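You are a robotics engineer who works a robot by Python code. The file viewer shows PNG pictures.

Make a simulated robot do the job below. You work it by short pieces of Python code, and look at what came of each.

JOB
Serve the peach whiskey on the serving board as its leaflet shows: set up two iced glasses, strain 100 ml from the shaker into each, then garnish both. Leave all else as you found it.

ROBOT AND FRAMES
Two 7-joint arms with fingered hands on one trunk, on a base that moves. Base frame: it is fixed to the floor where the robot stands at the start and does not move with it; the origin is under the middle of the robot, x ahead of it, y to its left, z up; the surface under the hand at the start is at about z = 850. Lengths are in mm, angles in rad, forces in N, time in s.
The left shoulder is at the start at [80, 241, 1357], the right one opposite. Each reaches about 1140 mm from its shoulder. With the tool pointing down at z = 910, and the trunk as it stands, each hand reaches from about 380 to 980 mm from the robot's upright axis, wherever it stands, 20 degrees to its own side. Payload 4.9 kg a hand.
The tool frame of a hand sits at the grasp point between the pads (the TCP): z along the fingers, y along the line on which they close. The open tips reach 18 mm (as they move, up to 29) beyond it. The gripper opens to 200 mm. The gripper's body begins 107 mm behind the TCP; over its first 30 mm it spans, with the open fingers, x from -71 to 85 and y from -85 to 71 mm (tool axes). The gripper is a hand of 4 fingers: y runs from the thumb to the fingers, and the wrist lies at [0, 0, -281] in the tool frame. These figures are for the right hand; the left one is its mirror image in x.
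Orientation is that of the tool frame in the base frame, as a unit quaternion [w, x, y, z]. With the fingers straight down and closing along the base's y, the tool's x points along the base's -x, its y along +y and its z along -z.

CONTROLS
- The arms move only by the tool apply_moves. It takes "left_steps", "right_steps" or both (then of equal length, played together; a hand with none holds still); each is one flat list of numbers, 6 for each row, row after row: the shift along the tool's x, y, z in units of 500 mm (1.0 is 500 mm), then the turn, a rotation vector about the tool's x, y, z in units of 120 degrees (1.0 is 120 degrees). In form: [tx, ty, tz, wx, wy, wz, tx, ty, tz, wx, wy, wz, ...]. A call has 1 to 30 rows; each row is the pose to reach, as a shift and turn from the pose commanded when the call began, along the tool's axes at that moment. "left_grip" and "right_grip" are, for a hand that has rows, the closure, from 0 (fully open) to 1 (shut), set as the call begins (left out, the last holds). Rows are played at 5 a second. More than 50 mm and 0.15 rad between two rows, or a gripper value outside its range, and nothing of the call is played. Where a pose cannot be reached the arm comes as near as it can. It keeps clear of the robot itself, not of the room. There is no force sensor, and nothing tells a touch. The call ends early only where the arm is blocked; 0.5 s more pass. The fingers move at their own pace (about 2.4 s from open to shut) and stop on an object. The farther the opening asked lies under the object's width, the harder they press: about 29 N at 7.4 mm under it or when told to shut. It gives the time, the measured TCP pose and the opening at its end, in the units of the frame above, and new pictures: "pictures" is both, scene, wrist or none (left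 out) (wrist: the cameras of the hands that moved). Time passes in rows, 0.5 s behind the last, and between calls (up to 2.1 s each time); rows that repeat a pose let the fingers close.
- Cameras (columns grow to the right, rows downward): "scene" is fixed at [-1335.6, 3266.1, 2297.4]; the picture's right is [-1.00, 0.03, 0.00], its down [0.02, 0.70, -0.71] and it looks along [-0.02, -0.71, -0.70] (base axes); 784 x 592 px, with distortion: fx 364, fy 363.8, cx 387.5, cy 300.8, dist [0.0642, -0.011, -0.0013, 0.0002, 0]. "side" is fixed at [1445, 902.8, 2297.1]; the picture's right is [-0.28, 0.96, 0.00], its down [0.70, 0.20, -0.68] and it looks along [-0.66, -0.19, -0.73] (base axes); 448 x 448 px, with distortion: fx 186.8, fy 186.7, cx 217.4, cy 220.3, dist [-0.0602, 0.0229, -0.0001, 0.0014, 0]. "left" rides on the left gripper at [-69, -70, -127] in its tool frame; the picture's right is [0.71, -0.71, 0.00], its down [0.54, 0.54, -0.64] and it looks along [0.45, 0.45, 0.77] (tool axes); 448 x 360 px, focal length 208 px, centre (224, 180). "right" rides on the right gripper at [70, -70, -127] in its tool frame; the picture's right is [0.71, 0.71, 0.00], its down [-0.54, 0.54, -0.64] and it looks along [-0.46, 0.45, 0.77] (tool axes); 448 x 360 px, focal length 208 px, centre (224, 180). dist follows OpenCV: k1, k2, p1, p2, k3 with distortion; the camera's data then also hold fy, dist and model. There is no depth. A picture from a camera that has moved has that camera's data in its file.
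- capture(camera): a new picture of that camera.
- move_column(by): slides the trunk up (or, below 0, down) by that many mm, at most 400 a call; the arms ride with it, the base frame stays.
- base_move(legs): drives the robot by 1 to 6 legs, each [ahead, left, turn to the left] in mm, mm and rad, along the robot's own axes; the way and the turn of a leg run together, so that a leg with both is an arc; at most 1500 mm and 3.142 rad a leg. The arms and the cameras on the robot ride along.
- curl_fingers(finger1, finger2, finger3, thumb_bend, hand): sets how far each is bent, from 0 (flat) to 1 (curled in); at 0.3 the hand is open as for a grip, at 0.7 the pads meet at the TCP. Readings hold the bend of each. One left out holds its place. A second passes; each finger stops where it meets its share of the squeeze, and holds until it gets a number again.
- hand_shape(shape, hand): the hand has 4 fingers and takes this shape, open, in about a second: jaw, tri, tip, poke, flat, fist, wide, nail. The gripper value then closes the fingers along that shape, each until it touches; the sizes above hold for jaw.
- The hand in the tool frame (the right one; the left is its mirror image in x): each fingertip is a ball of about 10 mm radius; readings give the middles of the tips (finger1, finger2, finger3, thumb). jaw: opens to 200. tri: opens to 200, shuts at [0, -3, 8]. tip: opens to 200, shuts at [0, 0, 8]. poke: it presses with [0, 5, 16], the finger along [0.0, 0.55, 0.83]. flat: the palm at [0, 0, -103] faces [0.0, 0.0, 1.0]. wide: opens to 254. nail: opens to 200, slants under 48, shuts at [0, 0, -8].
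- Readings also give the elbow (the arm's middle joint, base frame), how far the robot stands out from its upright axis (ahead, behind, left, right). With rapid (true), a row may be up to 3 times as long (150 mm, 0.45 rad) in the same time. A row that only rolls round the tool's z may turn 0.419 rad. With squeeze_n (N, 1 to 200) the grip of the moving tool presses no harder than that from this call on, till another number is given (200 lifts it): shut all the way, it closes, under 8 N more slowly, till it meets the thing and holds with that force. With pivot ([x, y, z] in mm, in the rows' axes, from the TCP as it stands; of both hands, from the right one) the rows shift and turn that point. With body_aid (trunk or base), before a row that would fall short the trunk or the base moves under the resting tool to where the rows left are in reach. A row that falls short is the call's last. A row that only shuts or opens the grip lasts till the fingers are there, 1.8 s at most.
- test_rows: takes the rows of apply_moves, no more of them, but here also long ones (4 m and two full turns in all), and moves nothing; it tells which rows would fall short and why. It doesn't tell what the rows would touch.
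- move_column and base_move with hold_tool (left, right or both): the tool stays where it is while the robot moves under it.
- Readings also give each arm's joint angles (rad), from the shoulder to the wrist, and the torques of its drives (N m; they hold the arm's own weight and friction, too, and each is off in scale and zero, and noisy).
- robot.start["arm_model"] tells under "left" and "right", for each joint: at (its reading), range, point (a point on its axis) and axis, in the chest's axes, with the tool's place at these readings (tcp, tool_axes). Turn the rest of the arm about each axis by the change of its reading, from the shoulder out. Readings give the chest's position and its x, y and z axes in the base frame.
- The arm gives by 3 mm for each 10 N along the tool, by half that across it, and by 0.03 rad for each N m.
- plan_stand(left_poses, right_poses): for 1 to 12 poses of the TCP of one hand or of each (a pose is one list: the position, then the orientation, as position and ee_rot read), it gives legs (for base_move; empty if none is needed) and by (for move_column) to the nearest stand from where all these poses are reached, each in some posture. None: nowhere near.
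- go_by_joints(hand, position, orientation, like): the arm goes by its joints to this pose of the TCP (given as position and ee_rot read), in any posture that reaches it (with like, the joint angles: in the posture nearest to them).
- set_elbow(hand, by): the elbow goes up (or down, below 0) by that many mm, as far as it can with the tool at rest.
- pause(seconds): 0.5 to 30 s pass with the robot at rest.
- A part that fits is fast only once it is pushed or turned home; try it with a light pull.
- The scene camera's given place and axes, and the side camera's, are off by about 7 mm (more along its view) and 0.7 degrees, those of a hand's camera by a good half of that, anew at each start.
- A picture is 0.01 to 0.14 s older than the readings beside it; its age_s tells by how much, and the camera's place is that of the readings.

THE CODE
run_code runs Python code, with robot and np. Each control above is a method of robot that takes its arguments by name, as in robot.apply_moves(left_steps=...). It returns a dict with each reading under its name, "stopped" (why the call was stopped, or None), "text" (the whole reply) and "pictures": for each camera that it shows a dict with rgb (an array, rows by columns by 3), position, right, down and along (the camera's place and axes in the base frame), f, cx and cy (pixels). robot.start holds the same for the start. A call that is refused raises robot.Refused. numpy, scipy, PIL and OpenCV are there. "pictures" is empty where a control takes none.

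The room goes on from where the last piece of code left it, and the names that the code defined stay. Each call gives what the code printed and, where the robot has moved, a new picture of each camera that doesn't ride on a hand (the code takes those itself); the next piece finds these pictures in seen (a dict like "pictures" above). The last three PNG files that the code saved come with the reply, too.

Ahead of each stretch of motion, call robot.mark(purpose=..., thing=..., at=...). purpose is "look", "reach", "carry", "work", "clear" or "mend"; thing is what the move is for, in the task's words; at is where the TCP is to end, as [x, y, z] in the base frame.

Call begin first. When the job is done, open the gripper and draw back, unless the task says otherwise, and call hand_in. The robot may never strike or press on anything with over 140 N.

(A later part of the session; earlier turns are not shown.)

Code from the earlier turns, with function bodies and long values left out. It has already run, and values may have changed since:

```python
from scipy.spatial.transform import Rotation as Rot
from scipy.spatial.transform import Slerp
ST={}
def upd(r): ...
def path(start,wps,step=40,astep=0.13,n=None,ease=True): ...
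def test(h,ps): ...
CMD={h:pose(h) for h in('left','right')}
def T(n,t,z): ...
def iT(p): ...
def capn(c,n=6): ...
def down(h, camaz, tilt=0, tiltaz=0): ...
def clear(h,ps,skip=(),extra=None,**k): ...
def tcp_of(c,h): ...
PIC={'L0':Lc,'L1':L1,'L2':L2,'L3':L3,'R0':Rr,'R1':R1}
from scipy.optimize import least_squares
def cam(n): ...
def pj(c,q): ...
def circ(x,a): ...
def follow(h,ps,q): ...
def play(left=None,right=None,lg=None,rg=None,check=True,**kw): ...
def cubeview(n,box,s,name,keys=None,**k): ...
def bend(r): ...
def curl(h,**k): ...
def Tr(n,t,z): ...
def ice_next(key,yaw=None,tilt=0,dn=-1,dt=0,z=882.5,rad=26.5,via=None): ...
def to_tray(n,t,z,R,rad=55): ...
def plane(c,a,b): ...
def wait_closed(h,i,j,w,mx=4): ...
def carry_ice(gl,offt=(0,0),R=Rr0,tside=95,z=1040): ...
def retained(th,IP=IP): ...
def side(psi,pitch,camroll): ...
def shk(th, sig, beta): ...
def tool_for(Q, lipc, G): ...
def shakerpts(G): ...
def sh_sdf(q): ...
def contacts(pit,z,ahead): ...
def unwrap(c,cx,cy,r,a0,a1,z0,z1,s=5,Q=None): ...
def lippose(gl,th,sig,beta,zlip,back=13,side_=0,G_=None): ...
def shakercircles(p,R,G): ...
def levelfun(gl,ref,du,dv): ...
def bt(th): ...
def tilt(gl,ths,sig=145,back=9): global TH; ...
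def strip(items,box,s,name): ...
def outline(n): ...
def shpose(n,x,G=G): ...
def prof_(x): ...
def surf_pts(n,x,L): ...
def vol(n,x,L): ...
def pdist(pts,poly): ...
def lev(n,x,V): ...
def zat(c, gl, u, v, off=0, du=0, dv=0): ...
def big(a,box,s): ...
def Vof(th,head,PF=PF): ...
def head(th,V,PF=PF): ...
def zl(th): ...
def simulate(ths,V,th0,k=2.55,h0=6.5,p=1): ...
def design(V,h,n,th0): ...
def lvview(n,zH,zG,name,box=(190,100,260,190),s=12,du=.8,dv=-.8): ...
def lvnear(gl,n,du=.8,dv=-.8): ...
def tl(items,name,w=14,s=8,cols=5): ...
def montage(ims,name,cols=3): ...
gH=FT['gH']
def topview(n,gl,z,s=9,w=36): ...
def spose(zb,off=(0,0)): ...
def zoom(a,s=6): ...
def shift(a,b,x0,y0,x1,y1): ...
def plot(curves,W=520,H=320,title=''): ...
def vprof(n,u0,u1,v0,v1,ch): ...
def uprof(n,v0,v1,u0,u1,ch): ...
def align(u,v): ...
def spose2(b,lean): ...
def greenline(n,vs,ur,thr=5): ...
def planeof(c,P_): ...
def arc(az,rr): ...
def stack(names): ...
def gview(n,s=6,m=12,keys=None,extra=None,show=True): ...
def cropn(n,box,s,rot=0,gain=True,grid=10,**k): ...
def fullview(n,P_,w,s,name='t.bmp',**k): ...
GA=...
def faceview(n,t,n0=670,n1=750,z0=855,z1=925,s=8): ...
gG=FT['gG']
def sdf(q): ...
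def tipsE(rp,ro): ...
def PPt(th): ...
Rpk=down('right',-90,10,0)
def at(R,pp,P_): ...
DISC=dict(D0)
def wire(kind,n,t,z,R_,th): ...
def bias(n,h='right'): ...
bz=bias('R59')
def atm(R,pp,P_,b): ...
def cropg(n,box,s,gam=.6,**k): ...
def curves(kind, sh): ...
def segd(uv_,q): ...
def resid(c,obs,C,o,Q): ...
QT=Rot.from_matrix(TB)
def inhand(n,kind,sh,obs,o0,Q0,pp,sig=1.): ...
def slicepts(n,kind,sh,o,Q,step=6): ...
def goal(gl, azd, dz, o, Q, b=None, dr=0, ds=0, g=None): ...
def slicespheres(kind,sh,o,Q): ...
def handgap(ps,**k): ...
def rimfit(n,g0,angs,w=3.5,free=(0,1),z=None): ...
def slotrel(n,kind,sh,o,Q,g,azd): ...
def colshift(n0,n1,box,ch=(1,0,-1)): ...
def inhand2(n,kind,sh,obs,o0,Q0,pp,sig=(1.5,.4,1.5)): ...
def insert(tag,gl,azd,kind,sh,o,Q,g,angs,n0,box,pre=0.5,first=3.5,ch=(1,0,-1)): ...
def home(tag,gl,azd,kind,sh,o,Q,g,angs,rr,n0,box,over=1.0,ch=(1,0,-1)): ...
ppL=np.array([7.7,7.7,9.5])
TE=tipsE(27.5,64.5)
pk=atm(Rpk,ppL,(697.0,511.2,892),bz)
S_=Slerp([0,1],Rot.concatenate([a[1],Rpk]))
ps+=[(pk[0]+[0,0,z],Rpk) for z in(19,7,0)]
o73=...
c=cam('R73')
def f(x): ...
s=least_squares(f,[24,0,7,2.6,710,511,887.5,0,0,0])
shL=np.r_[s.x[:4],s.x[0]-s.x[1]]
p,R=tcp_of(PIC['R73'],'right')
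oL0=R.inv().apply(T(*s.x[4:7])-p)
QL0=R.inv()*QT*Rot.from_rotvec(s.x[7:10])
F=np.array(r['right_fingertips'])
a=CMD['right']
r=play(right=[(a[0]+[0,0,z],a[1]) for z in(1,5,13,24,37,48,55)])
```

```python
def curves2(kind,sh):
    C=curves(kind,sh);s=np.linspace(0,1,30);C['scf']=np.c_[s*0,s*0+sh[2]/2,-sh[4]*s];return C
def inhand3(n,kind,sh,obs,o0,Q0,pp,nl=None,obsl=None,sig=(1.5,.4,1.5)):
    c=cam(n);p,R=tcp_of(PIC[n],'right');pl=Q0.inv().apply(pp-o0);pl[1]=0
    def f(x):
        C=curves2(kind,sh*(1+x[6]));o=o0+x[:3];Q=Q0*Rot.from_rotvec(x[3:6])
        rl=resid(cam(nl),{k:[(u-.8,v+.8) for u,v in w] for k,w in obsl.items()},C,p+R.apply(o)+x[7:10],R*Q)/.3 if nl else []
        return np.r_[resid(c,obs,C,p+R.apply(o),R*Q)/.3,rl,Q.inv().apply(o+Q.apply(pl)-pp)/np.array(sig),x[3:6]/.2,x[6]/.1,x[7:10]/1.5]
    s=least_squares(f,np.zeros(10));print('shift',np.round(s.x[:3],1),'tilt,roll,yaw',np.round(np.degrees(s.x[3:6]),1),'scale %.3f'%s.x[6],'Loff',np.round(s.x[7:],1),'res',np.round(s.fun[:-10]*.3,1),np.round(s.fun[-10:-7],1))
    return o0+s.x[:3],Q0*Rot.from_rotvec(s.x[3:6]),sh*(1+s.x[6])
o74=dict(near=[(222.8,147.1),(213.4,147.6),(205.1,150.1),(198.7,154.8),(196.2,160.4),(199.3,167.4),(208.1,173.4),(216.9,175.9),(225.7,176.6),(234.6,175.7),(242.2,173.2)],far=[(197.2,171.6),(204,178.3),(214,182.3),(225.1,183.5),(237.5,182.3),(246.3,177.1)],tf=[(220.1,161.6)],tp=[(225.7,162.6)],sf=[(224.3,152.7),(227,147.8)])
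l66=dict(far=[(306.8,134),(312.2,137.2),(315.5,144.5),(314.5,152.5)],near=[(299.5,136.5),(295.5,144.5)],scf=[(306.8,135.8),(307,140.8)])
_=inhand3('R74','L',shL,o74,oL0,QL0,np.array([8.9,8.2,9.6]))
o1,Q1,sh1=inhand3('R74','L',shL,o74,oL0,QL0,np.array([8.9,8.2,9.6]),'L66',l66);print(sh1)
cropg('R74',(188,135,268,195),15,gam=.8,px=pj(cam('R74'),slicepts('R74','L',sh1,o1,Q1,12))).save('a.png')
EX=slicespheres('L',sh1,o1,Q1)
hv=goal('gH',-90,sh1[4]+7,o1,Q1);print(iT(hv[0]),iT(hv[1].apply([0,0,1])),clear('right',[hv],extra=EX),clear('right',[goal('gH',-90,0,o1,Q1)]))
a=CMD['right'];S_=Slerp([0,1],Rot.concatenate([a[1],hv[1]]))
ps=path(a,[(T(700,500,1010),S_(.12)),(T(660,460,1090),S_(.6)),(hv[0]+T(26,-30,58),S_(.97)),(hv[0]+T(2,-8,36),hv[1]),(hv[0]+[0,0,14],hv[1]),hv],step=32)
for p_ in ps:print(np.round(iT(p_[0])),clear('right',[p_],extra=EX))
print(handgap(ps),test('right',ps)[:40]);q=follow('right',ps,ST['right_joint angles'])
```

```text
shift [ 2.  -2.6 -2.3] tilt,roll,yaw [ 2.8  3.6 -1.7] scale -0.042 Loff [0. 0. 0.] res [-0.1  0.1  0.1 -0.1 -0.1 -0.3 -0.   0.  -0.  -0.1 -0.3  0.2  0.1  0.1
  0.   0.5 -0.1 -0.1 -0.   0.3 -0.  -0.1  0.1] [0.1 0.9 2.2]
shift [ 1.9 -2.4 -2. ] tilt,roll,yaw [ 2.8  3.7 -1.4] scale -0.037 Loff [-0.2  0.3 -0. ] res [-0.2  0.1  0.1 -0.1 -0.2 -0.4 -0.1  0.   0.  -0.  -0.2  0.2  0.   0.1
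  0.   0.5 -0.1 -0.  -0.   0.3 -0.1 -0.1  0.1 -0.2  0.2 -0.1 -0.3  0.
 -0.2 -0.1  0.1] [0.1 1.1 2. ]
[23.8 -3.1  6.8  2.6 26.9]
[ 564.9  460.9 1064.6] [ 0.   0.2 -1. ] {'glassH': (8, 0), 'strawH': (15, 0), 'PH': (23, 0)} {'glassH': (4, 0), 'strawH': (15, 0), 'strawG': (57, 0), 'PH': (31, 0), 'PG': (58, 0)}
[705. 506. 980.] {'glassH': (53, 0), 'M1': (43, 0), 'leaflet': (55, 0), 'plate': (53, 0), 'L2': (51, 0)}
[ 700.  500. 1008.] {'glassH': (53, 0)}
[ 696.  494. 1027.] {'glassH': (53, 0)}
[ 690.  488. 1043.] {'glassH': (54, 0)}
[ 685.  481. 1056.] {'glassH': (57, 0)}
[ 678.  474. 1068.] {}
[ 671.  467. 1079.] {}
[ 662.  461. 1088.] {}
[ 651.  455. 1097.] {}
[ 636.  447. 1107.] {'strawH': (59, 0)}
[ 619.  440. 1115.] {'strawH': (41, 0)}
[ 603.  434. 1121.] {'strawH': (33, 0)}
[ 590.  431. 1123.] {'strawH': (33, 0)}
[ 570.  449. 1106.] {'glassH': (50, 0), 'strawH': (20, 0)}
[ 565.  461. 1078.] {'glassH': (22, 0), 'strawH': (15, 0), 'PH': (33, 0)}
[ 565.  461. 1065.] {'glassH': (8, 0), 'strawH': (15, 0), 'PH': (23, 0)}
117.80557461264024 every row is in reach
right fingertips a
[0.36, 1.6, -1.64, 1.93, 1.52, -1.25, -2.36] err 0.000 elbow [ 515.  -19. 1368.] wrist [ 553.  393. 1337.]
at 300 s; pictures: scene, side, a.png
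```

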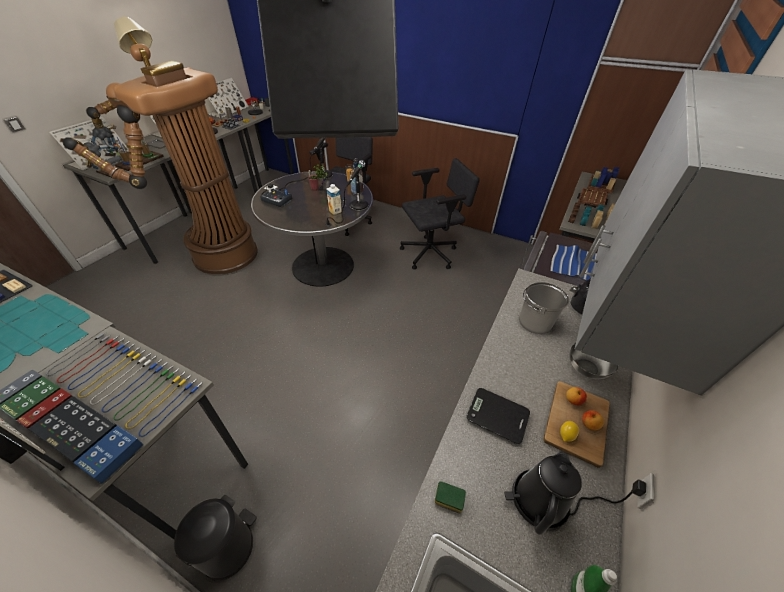

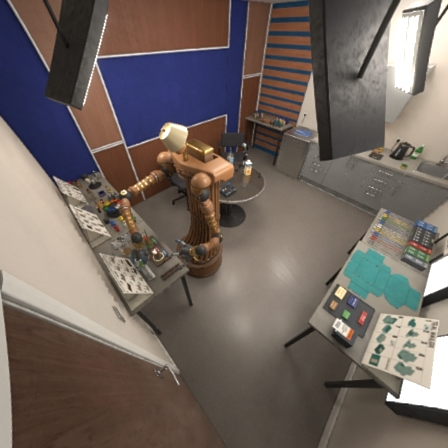

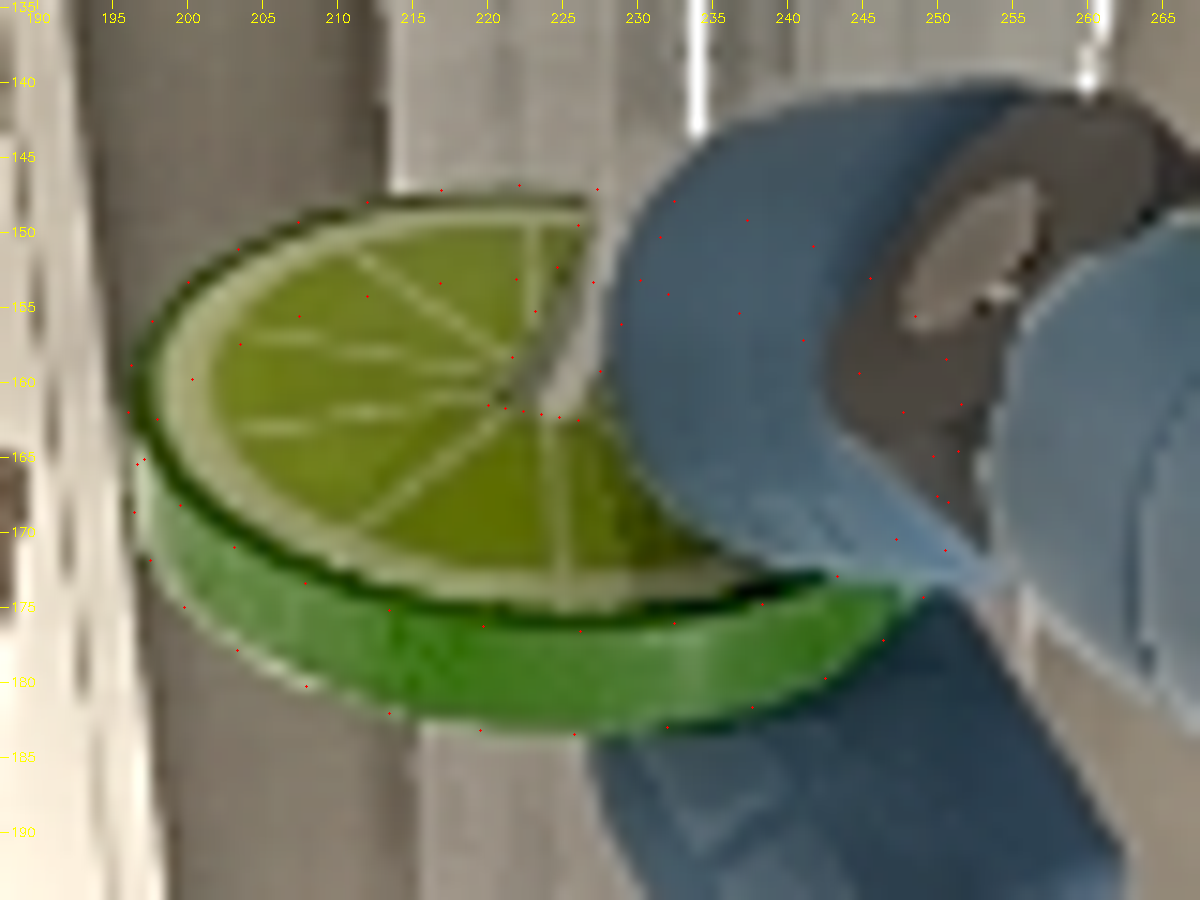

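```python
r=play(right=ps);print(r['right_fingertips'])
PIC['R75']=capn('right',12);PIC['L67']=capn('left',8)
print('slice shift',colshift('R74','R75',(194,156,222,186),(-.5,1,-.5)))
cropg('R75',(160,115,265,195),13,gam=.8,px=pj(cam('R75'),slicepts('R75','L',sh1,o1,Q1,12)),circles=[gH]).save('a.png')
cropn('L67',(205,160,275,225),12,180,gain=False,grid=100,px=pj(cam('L67'),np.vstack([slicepts('R75','L',sh1,o1,Q1,12),circ(gH,np.radians(np.arange(0,360,10.)))]))+[.8,-.8]).save('b.png')
```

```text
right t 303.4 pos [ 719.   119.9 1064.7] err [-0.7  3.2  0.1] rot err 0.009 open 52.1 q [0.339, 1.609, -1.642, 1.934, 1.527, -1.25, -2.34] elbow [436.4, -273.5, 1371.2]
[[17.4, 0.3, 9.6], [0.5, 16.2, 9.7], [-64.6, -0.5, 8.2], [0.5, -64.9, 7.8]]
slice shift [-0.2 -0.4]
at 303 s; pictures: scene, side, a.png, b.png
```

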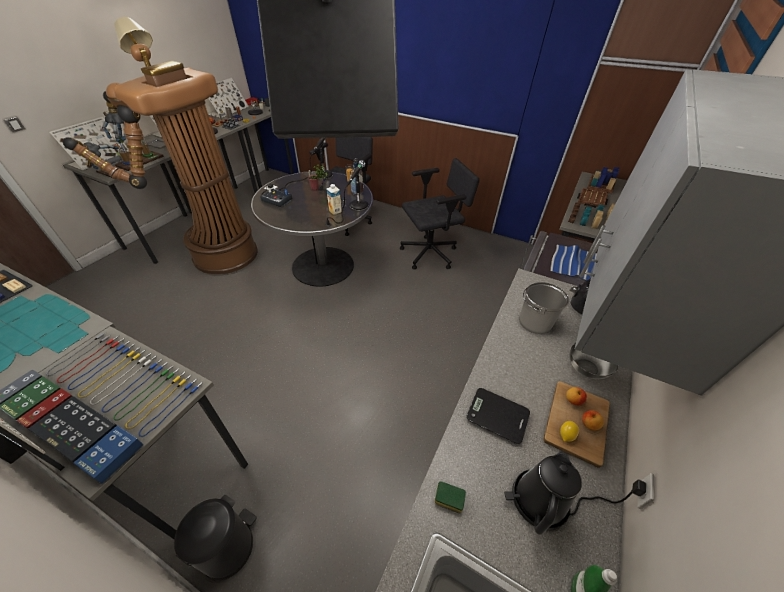

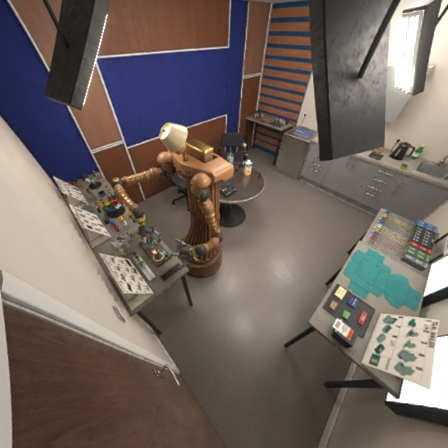

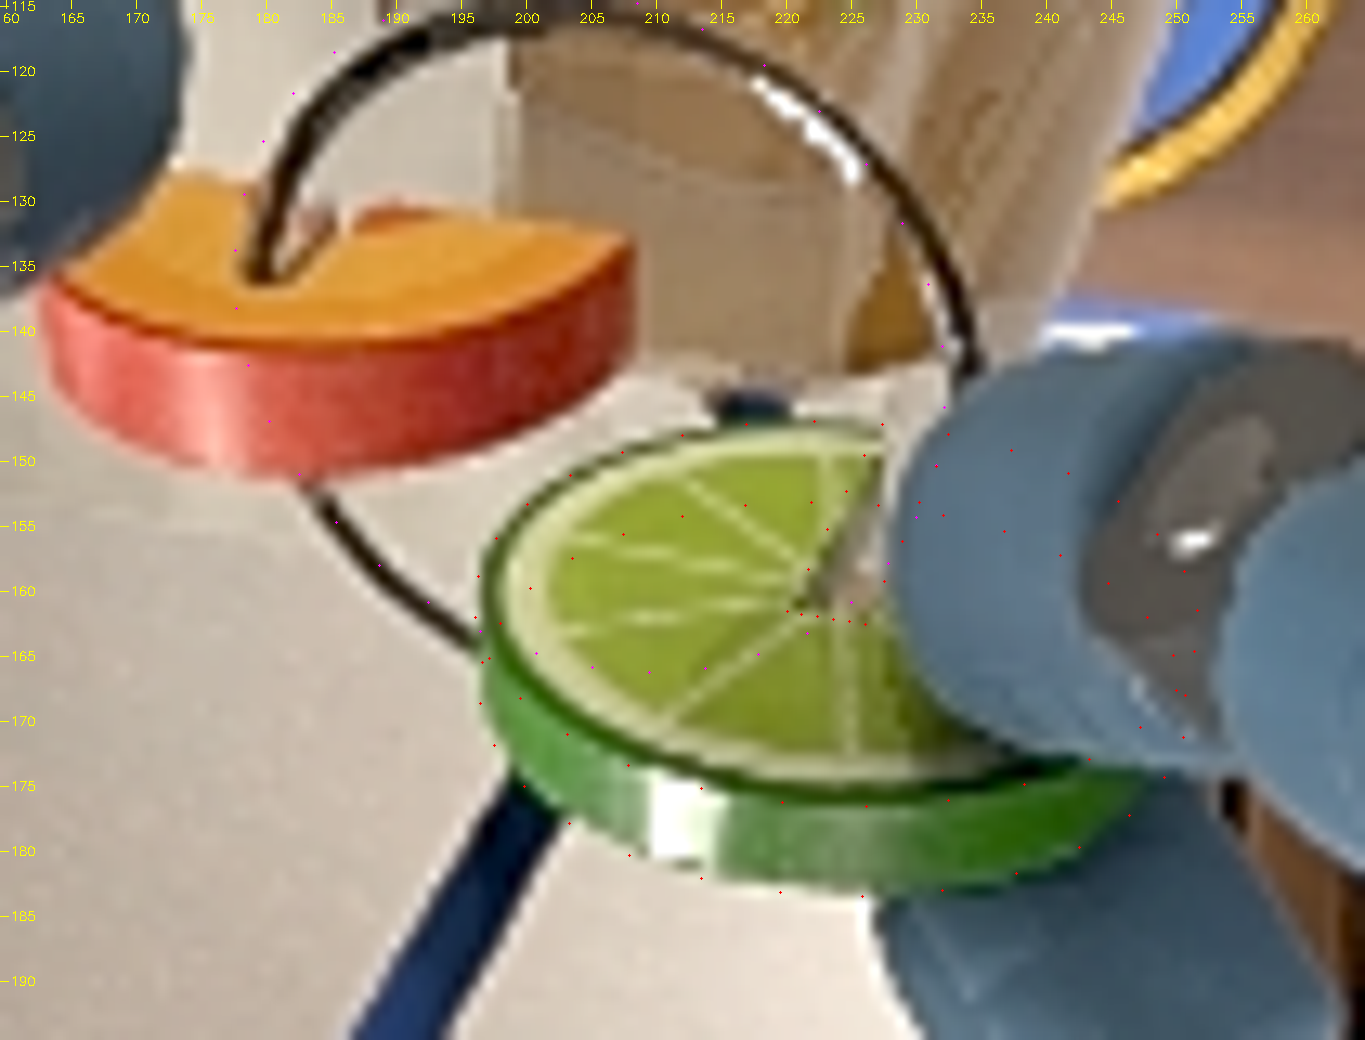

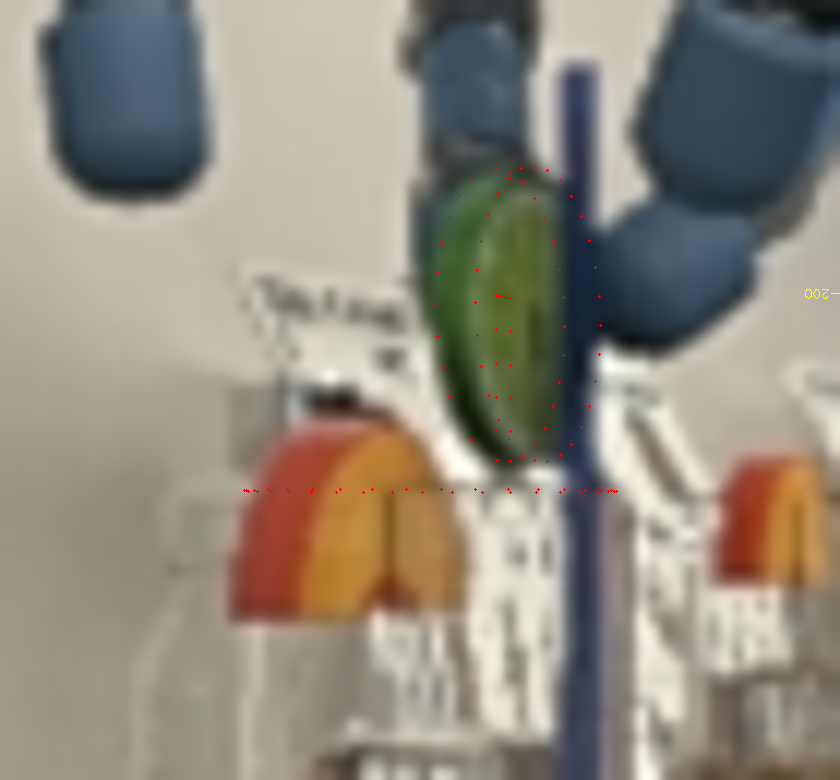

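```python
angsR=list(range(-68,72,5))+list(range(118,152,5))
for free in((0,1),(0,1,2)):
    g1,pts,sd=rimfit('R75',gH+[0,-1.5,0,0],angsR,free=free);print(g1,len(pts),round(sd,2),slotrel('R75','L',sh1,o1,Q1,g1,-90))
g1,pts,sd=rimfit('R75',gH+[0,-1.5,0,0],angsR)
assert sd<.3
def insert(tag,gl,azd,kind,sh,o,Q,g,angs,n0,box,pre=0.5,first=3.5,ch=(1,0,-1),want=0.):
    a=CMD['right'];b=bias(n0);t1=goal(gl,azd,sh[4]+2,o,Q,b,dr=pre,g=g)
    r=play(right=[(a[0]*.4+t1[0]*.6+[0,0,.8],Slerp([0,1],Rot.concatenate([a[1],t1[1]]))(.6)),t1])
    PIC[tag+'a']=capn('right',8);ga,pts,sd=rimfit(tag+'a',g,angs,z=g[2]);rr,dq=slotrel(tag+'a',kind,sh,o,Q,ga,azd);print('above',rr,dq,round(sd,2))
    e=T(np.cos(np.radians(azd)),np.sin(np.radians(azd)),0);a=CMD['right'];err=rr[0,0]-want
    if abs(err)>1.6 or sd>.35: return ga,rr,None
    de=-e*(err*.6 if abs(err)>.3 else 0)
    st=[(a[0]+de+[0,0,-z],a[1]) for z in(1,3,rr[0,2]+first)]
    r=play(right=st);PIC[tag+'b']=capn('right',8)
    s_=colshift(tag+'a',tag+'b',box,ch);gb,pts,sd=rimfit(tag+'b',ga,angs);rr,dq=slotrel(tag+'b',kind,sh,o,Q,gb,azd);print('entered',s_,rr,round(sd,2))
    return gb,rr,s_
LCH=(-.5,1,-.5)
gb,rr,s_=insert('R76','gH',-90,'L',sh1,o1,Q1,g1,angsR,'R75',(194,156,222,186),pre=.2,ch=LCH,want=.2)
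montage([cropg(n,(190,130,245,190),12,gam=.8,px=pj(cam(n),slicepts(n,'L',sh1,o1,Q1,12)),circles=[gb]) for n in('R76a','R76b') if n in PIC],'a.png',2)
PIC['L68']=capn('left',8);cropn('L68',(205,160,275,225),10,180,gain=False,grid=100).save('b.png')
```

```text
[ 563.6  492.4 1017.3   28.3] 32 0.25 (array([[-2.9, -1.2,  5. ],
       [-2.9, -1.1, 31.9]]), array([ 0.1, -0.1, -0.5]))
[ 564.6  491.4 1019.8   28.3] 34 0.19 (array([[-3.9, -2.2,  2.5],
       [-3.9, -2.1, 29.4]]), array([ 0.1, -0.1, -0.5]))
right t 304.0 pos [ 718.9  114.8 1062.8] err [-0.3  1.3  1.2] rot err 0.005 open 52.1 q [0.347, 1.606, -1.642, 1.932, 1.529, -1.248, -2.36] elbow [433.0, -276.0, 1369.9]
above [[ 1.   1.   2.9]
 [ 1.   1.1 29.8]] [ 0.2  0.  -0.1] 0.26
right t 305.0 pos [ 718.7  116.  1056.1] err [-0.7  2.1  0.9] rot err 0.005 open 52.1 q [0.344, 1.597, -1.653, 1.932, 1.515, -1.244, -2.354] elbow [435.2, -276.2, 1364.6]
entered [0.1 0.1] [[-0.6  0.4 -3.3]
 [-0.6  0.5 23.6]] 0.25
at 305 s; pictures: scene, side, a.png, b.png
```

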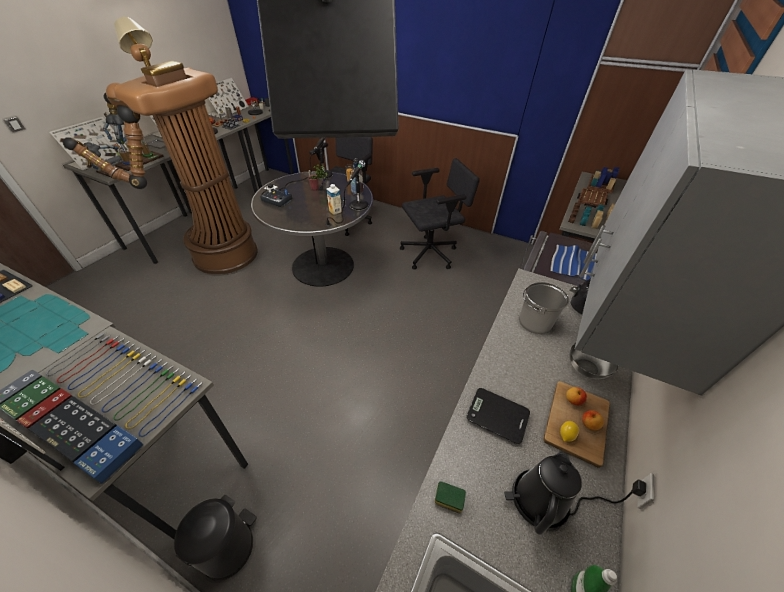

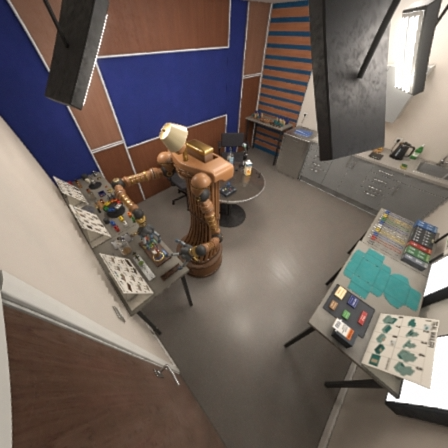

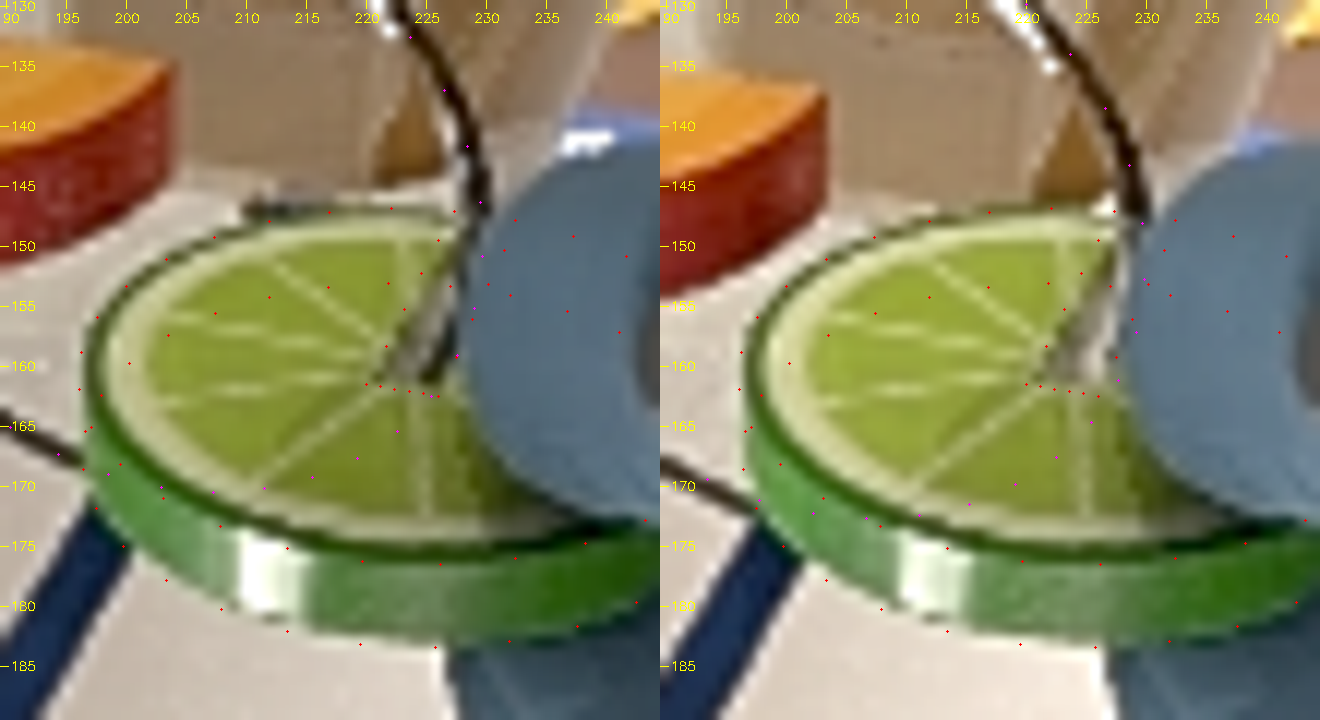

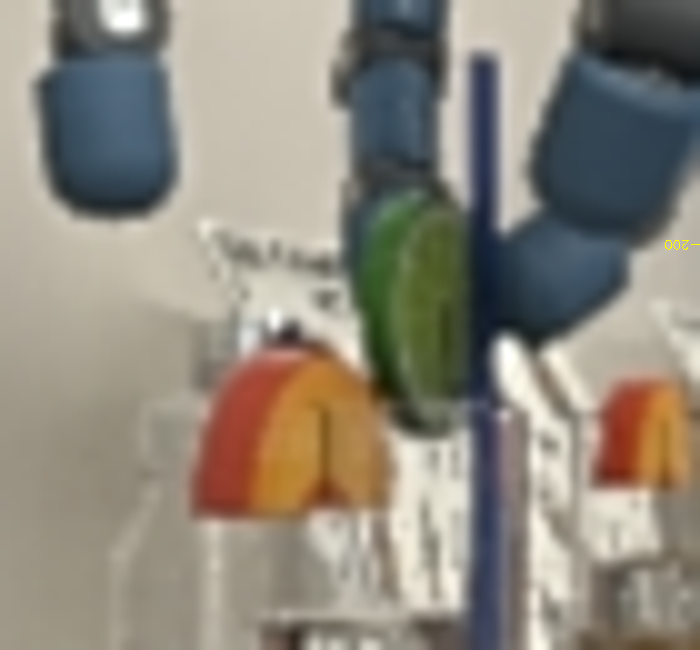

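```python
rr2=rr.copy();rr2[0,0]=-.5
g3,r3,s_=home('R77','gH',-90,'L',sh1,o1,Q1,gb,angsR,rr2,'R76a',(194,160,218,186),over=-2.5,ch=LCH)
cropg('R77',(160,125,265,200),12,gam=.8,px=pj(cam('R77'),slicepts('R77','L',sh1,o1,Q1,12)),circles=[g3]).save('a.png')
PIC['L69']=capn('left',8);cropn('L69',(205,160,275,225),10,180,gain=False,grid=100).save('b.png')
```

```text
right t 306.4 pos [ 720.6  114.9 1035.5] err [1.5 1.4 1.4] rot err 0.005 open 52.1 q [0.342, 1.578, -1.686, 1.923, 1.489, -1.218, -2.358] elbow [434.3, -277.1, 1358.5]
home [0.  0.4] [[  0.2   2.2 -24.6]
 [  0.2   2.3   2.3]] 0.23
at 306 s; pictures: scene, side, a.png, b.png
```

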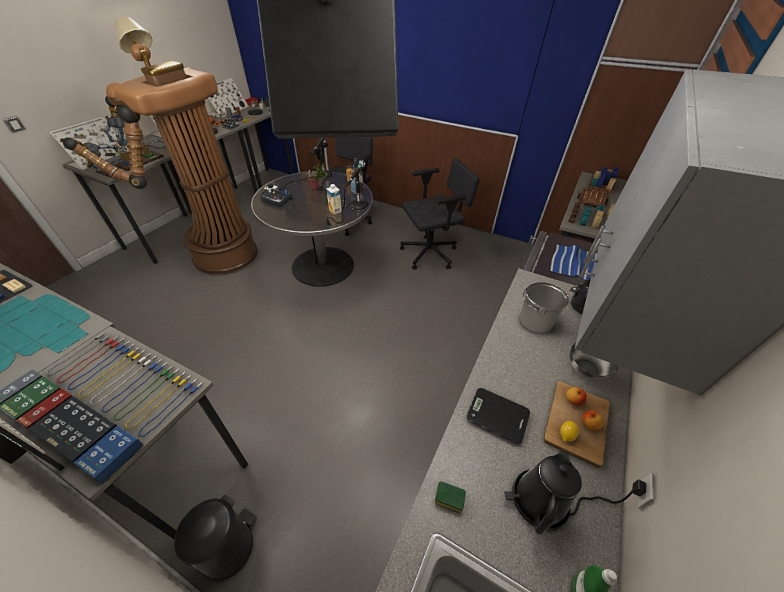

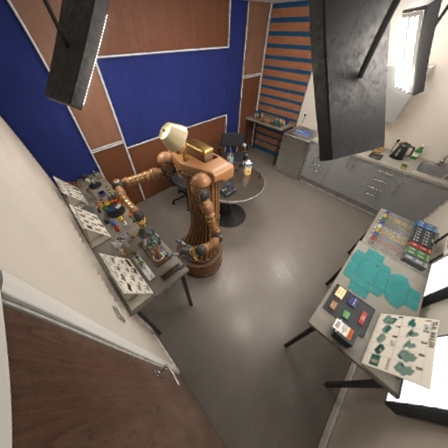

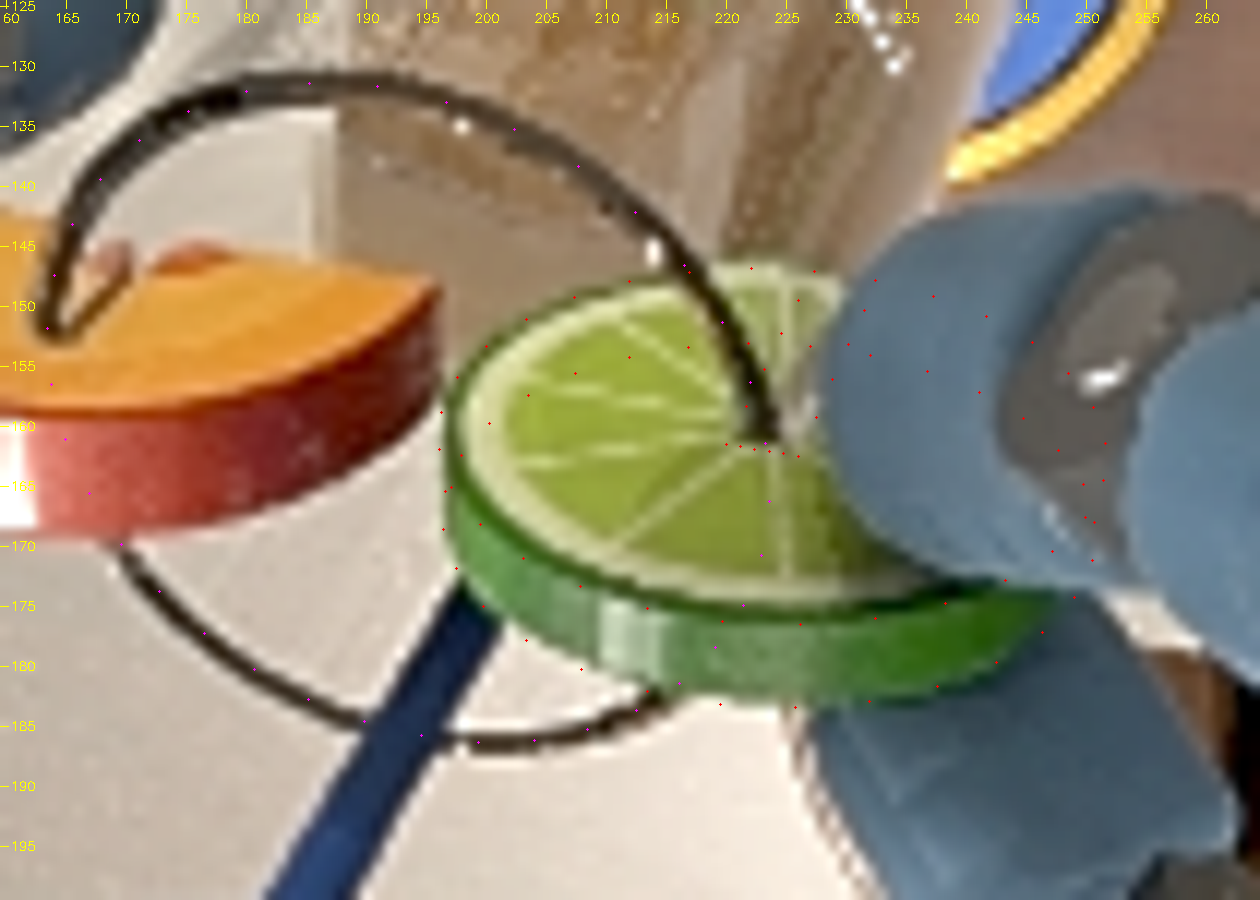

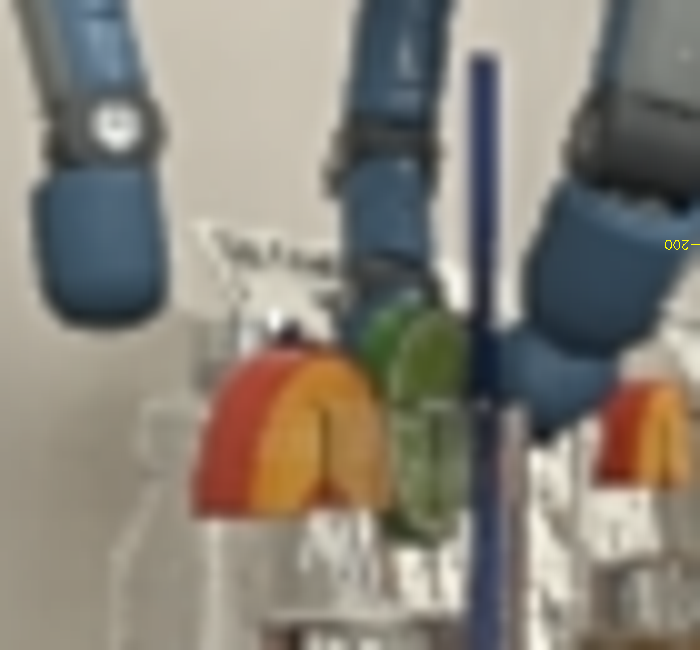

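```python
robot.mark(purpose='clear',thing='lime wheel',at=[float(x) for x in CMD['right'][0]+[0,0,60]])
r=curl('right',finger1=bend(26),finger2=bend(26))
PIC['R78']=capn('right',8);cropg('R78',(160,125,265,200),10,gam=.8,px=pj(cam('R78'),slicepts('R78','L',sh1,o1,Q1,12))).save('a.png')
PIC['L70']=capn('left',8);cropn('L70',(205,160,275,225),10,180,gain=False,grid=100).save('b.png')
DISC['LH']=((gH[0],gH[1]-28.2,1014),0,24,7)
a=CMD['right'];Rpk2=down('right',-90,10,-20);pk=atm(Rpk,ppL,(697.0,461.0,892),bz);S_=Slerp([0,1],Rot.concatenate([a[1],Rpk]))
ps=[(a[0]+T(0,-.5,3),a[1]),(a[0]+T(0,-1.5,12),a[1])]
ps+=path(ps[-1],[(a[0]+T(0,-6,45),a[1]),(a[0]+T(10,-18,80),S_(.03)),(T(645,455,1105),S_(.4)),(T(700,470,1045),S_(.88)),(pk[0]+T(2,6,75),Rpk),(pk[0]+T(0,2,36),Rpk)],step=36)
ps+=[(pk[0]+[0,0,z],Rpk) for z in(19,7,0)]
for p_ in ps:print(np.round(iT(p_[0])),clear('right',[p_],tips=TE))
montage([cropg('R73',(150,0,300,110),6,gam=.7,pts=[[710,409.5,z] for z in(887.5,904,950)]+[[710,460.7,911.5]]),cropg('R51',(120,90,200,170),8,gam=.7)],'c.png',2)
```

```text
307.6 None [0.64, 0.65, 0.48, 0.48] [[23.5, -0.2, 10.4], [0.4, 21.8, 9.8], [-64.6, -0.5, 8.2], [0.5, -64.9, 7.8]]
[ 566.  457. 1037.] {'glassH': (16, 0), 'strawH': (13, 0), 'strawG': (54, 0), 'PH': (32, 0), 'PG': (54, 0), 'LH': (4, 0)}
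[ 566.  456. 1046.] {'glassH': (21, 0), 'strawH': (13, 0), 'strawG': (54, 0), 'PH': (36, 0), 'PG': (57, 0), 'LH': (6, 0)}
[ 565.  454. 1067.] {'glassH': (36, 0), 'strawH': (13, 0), 'strawG': (57, 0), 'PH': (49, 0), 'LH': (18, 0)}
[ 571.  445. 1104.] {'strawH': (17, 0), 'LH': (51, 0)}
[ 581.  438. 1114.] {'strawH': (22, 0)}
[ 594.  439. 1113.] {'strawH': (23, 0), 'LH': (59, 0)}
[ 610.  444. 1111.] {'strawH': (36, 0), 'LH': (57, 0)}
[ 628.  449. 1109.] {'strawH': (57, 0), 'LH': (59, 0)}
[ 642.  454. 1106.] {'strawH': (60, 0)}
[ 654.  457. 1102.] {}
[ 664.  461. 1096.] {}
[ 674.  464. 1088.] {}
[ 683.  467. 1078.] {}
[ 691.  469. 1066.] {}
[ 698.  470. 1051.] {'glassH': (60, 0)}
[ 703.  469. 1029.] {'glassH': (57, 0), 'M1': (57, 0)}
[708. 467. 991.] {'glassH': (49, 0), 'M1': (21, 0), 'M2': (55, 0), 'leaflet': (58, 0), 'L2': (59, 0)}
[708. 464. 956.] {'glassH': (44, 0), 'M1': (3, 0), 'M2': (37, 0), 'leaflet': (42, 0), 'plate': (49, 0), 'L2': (28, 0), 'LH': (55, 0)}
[707. 462. 941.] {'glassH': (41, 0), 'M1': (3, 0), 'M2': (31, 0), 'leaflet': (35, 0), 'plate': (35, 0), 'L2': (16, 0), 'LH': (47, 0)}
[707. 460. 924.] {'glassH': (31, 0), 'M1': (1, 0), 'M2': (27, 0), 'table': (51, 0), 'board': (60, 0), 'rack': (47, 0), 'leaflet': (27, 0), 'plate': (21, 0), 'L2': (7, 0), 'PH': (56, 0), 'LH': (42, 0)}
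[707. 460. 912.] {'glassH': (26, 0), 'M1': (1, 0), 'M2': (25, 0), 'table': (39, 0), 'board': (51, 0), 'rack': (35, 0), 'leaflet': (21, 0), 'plate': (13, 0), 'L2': (5, 0), 'PH': (53, 0), 'LH': (41, 0)}
[707. 460. 905.] {'glassH': (24, 0), 'M1': (1, 0), 'M2': (24, 0), 'table': (32, 0), 'board': (46, 0), 'rack': (28, 0), 'leaflet': (17, 0), 'plate': (10, 0), 'L2': (5, 0), 'PH': (51, 0), 'LH': (41, 0)}
at 308 s; pictures: scene, side, a.png, b.png, c.png
```

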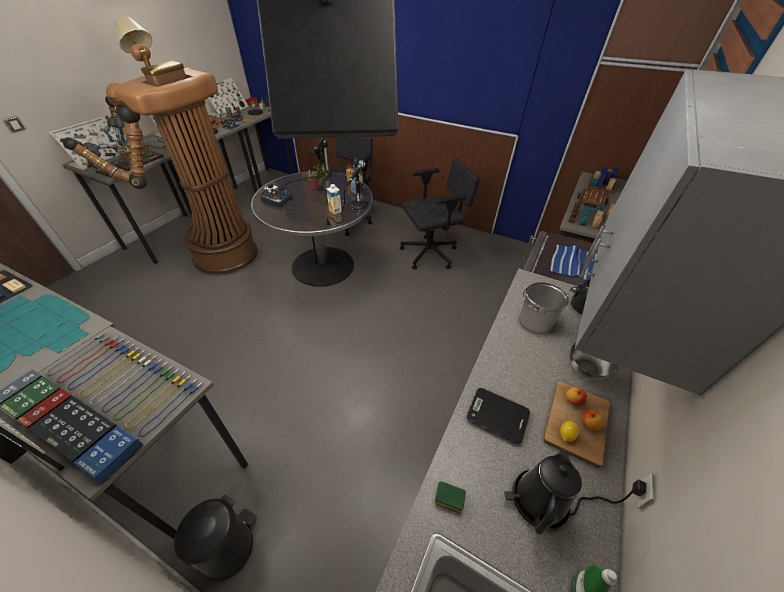

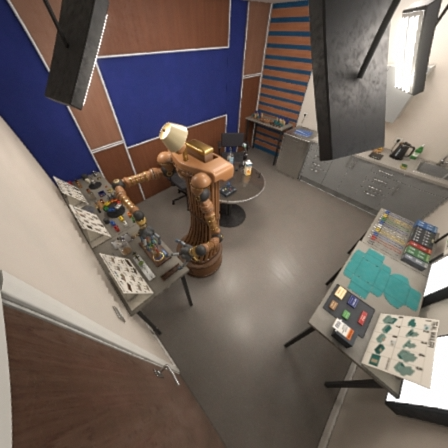

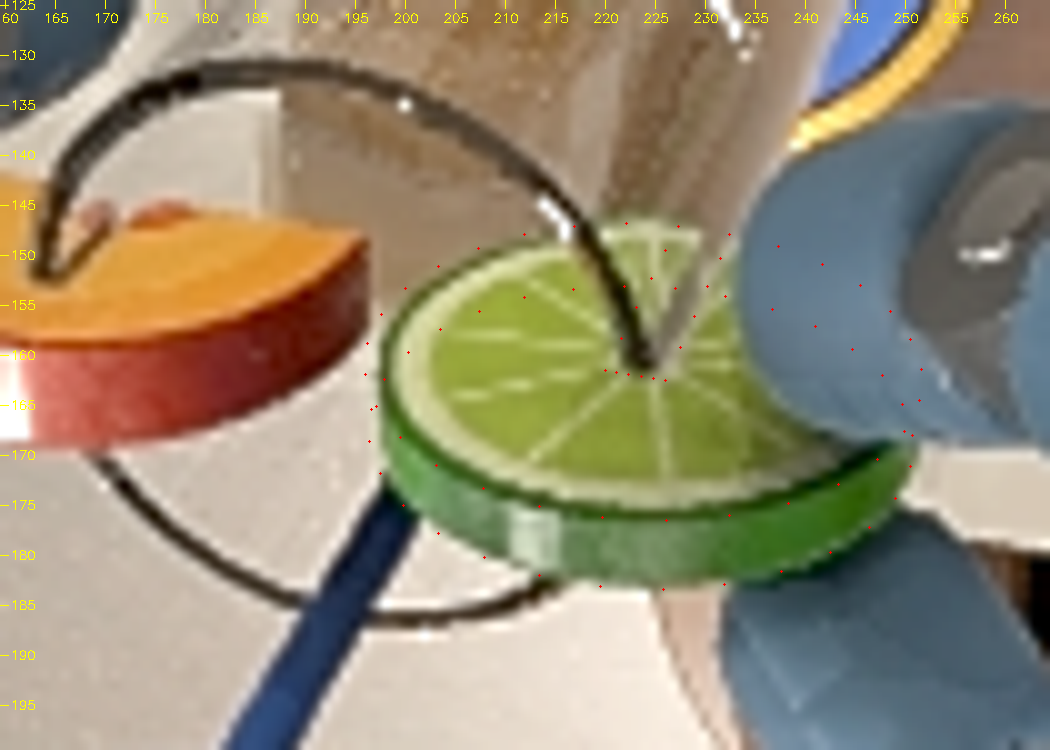

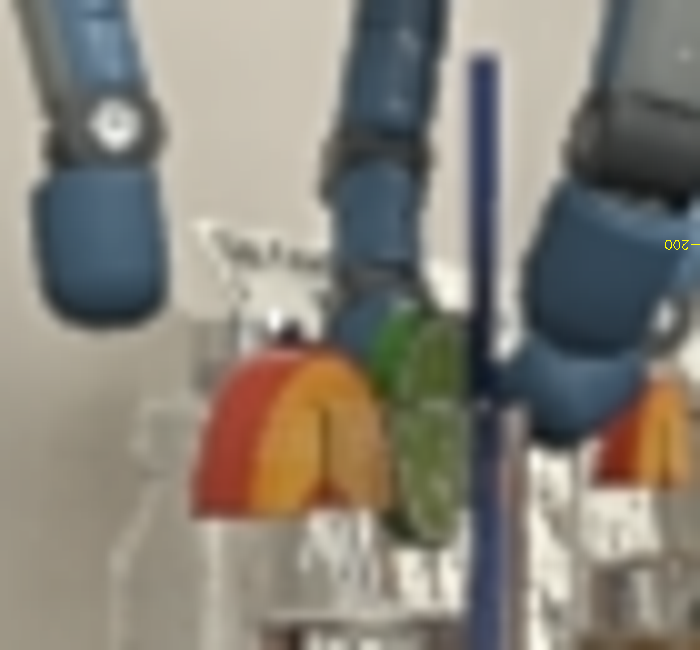

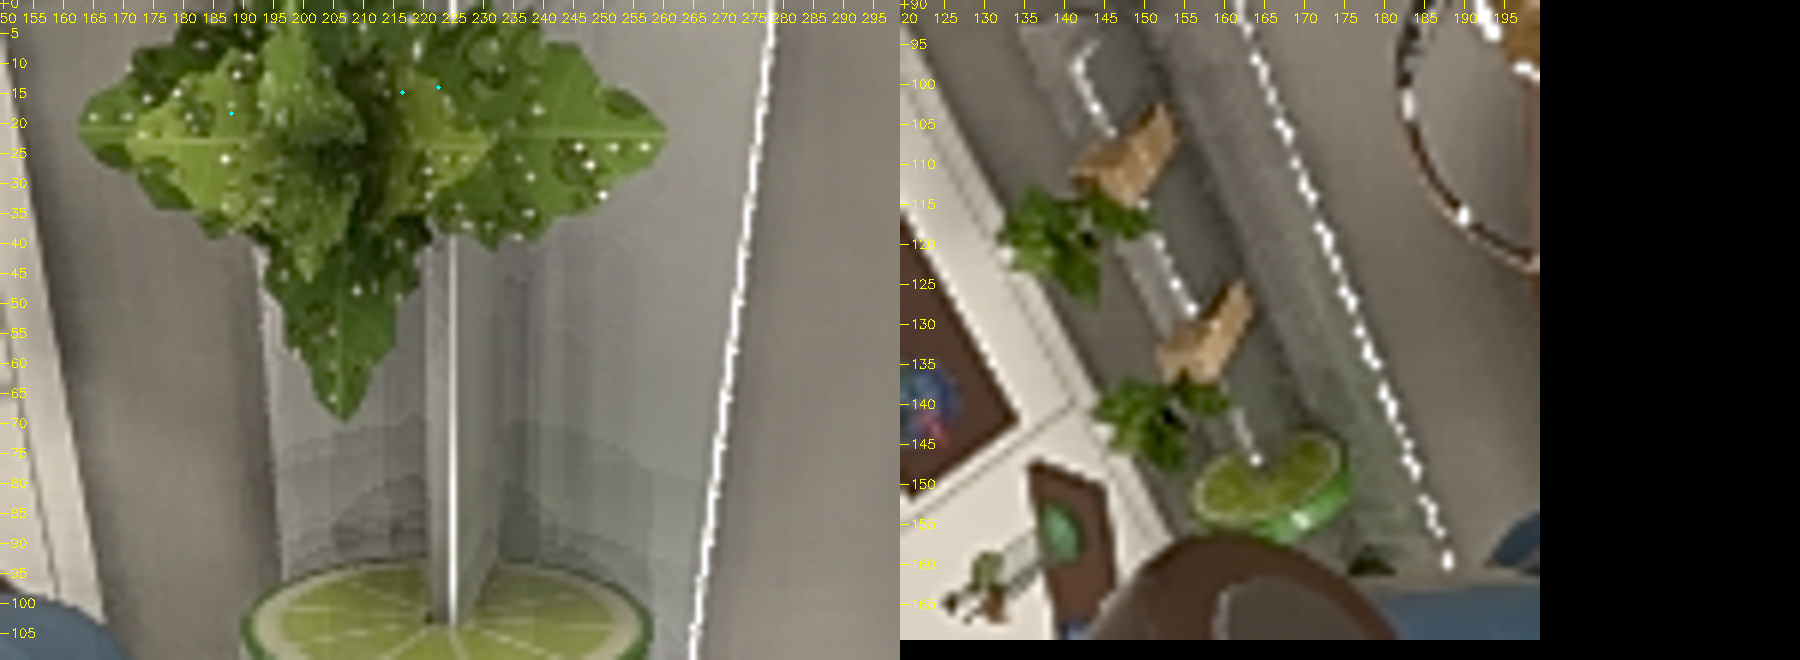

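```python
robot.mark(purpose='reach',thing='lime wheel',at=[float(x) for x in pk[0]])
r=play(right=ps)
print(r['right_fingertips'])
PIC['R79']=capn('right',10);PIC['L71']=capn('left',8)
cropg('R79',(165,60,285,200),8,gam=.8,px=pj(cam('R79'),slicepts('R79','L',shL,oL0,QL0,12))).save('a.png')
cropn('L71',(185,110,300,230),8,180,gain=False,grid=100).save('b.png')
```

```text
right t 312.5 pos [842.5  47.6 904.3] err [ 0.6  2.8 -0.4] rot err 0.006 open 55.4 q [0.106, 1.487, -1.857, 1.435, 1.337, -1.241, -0.946] elbow [496.7, -190.4, 1304.5]
[[26.6, 0.5, 7.8], [-0.1, 27.6, 9.1], [-64.6, -0.5, 8.2], [0.5, -64.9, 7.8]]
at 312 s; pictures: scene, side, a.png, b.png
```

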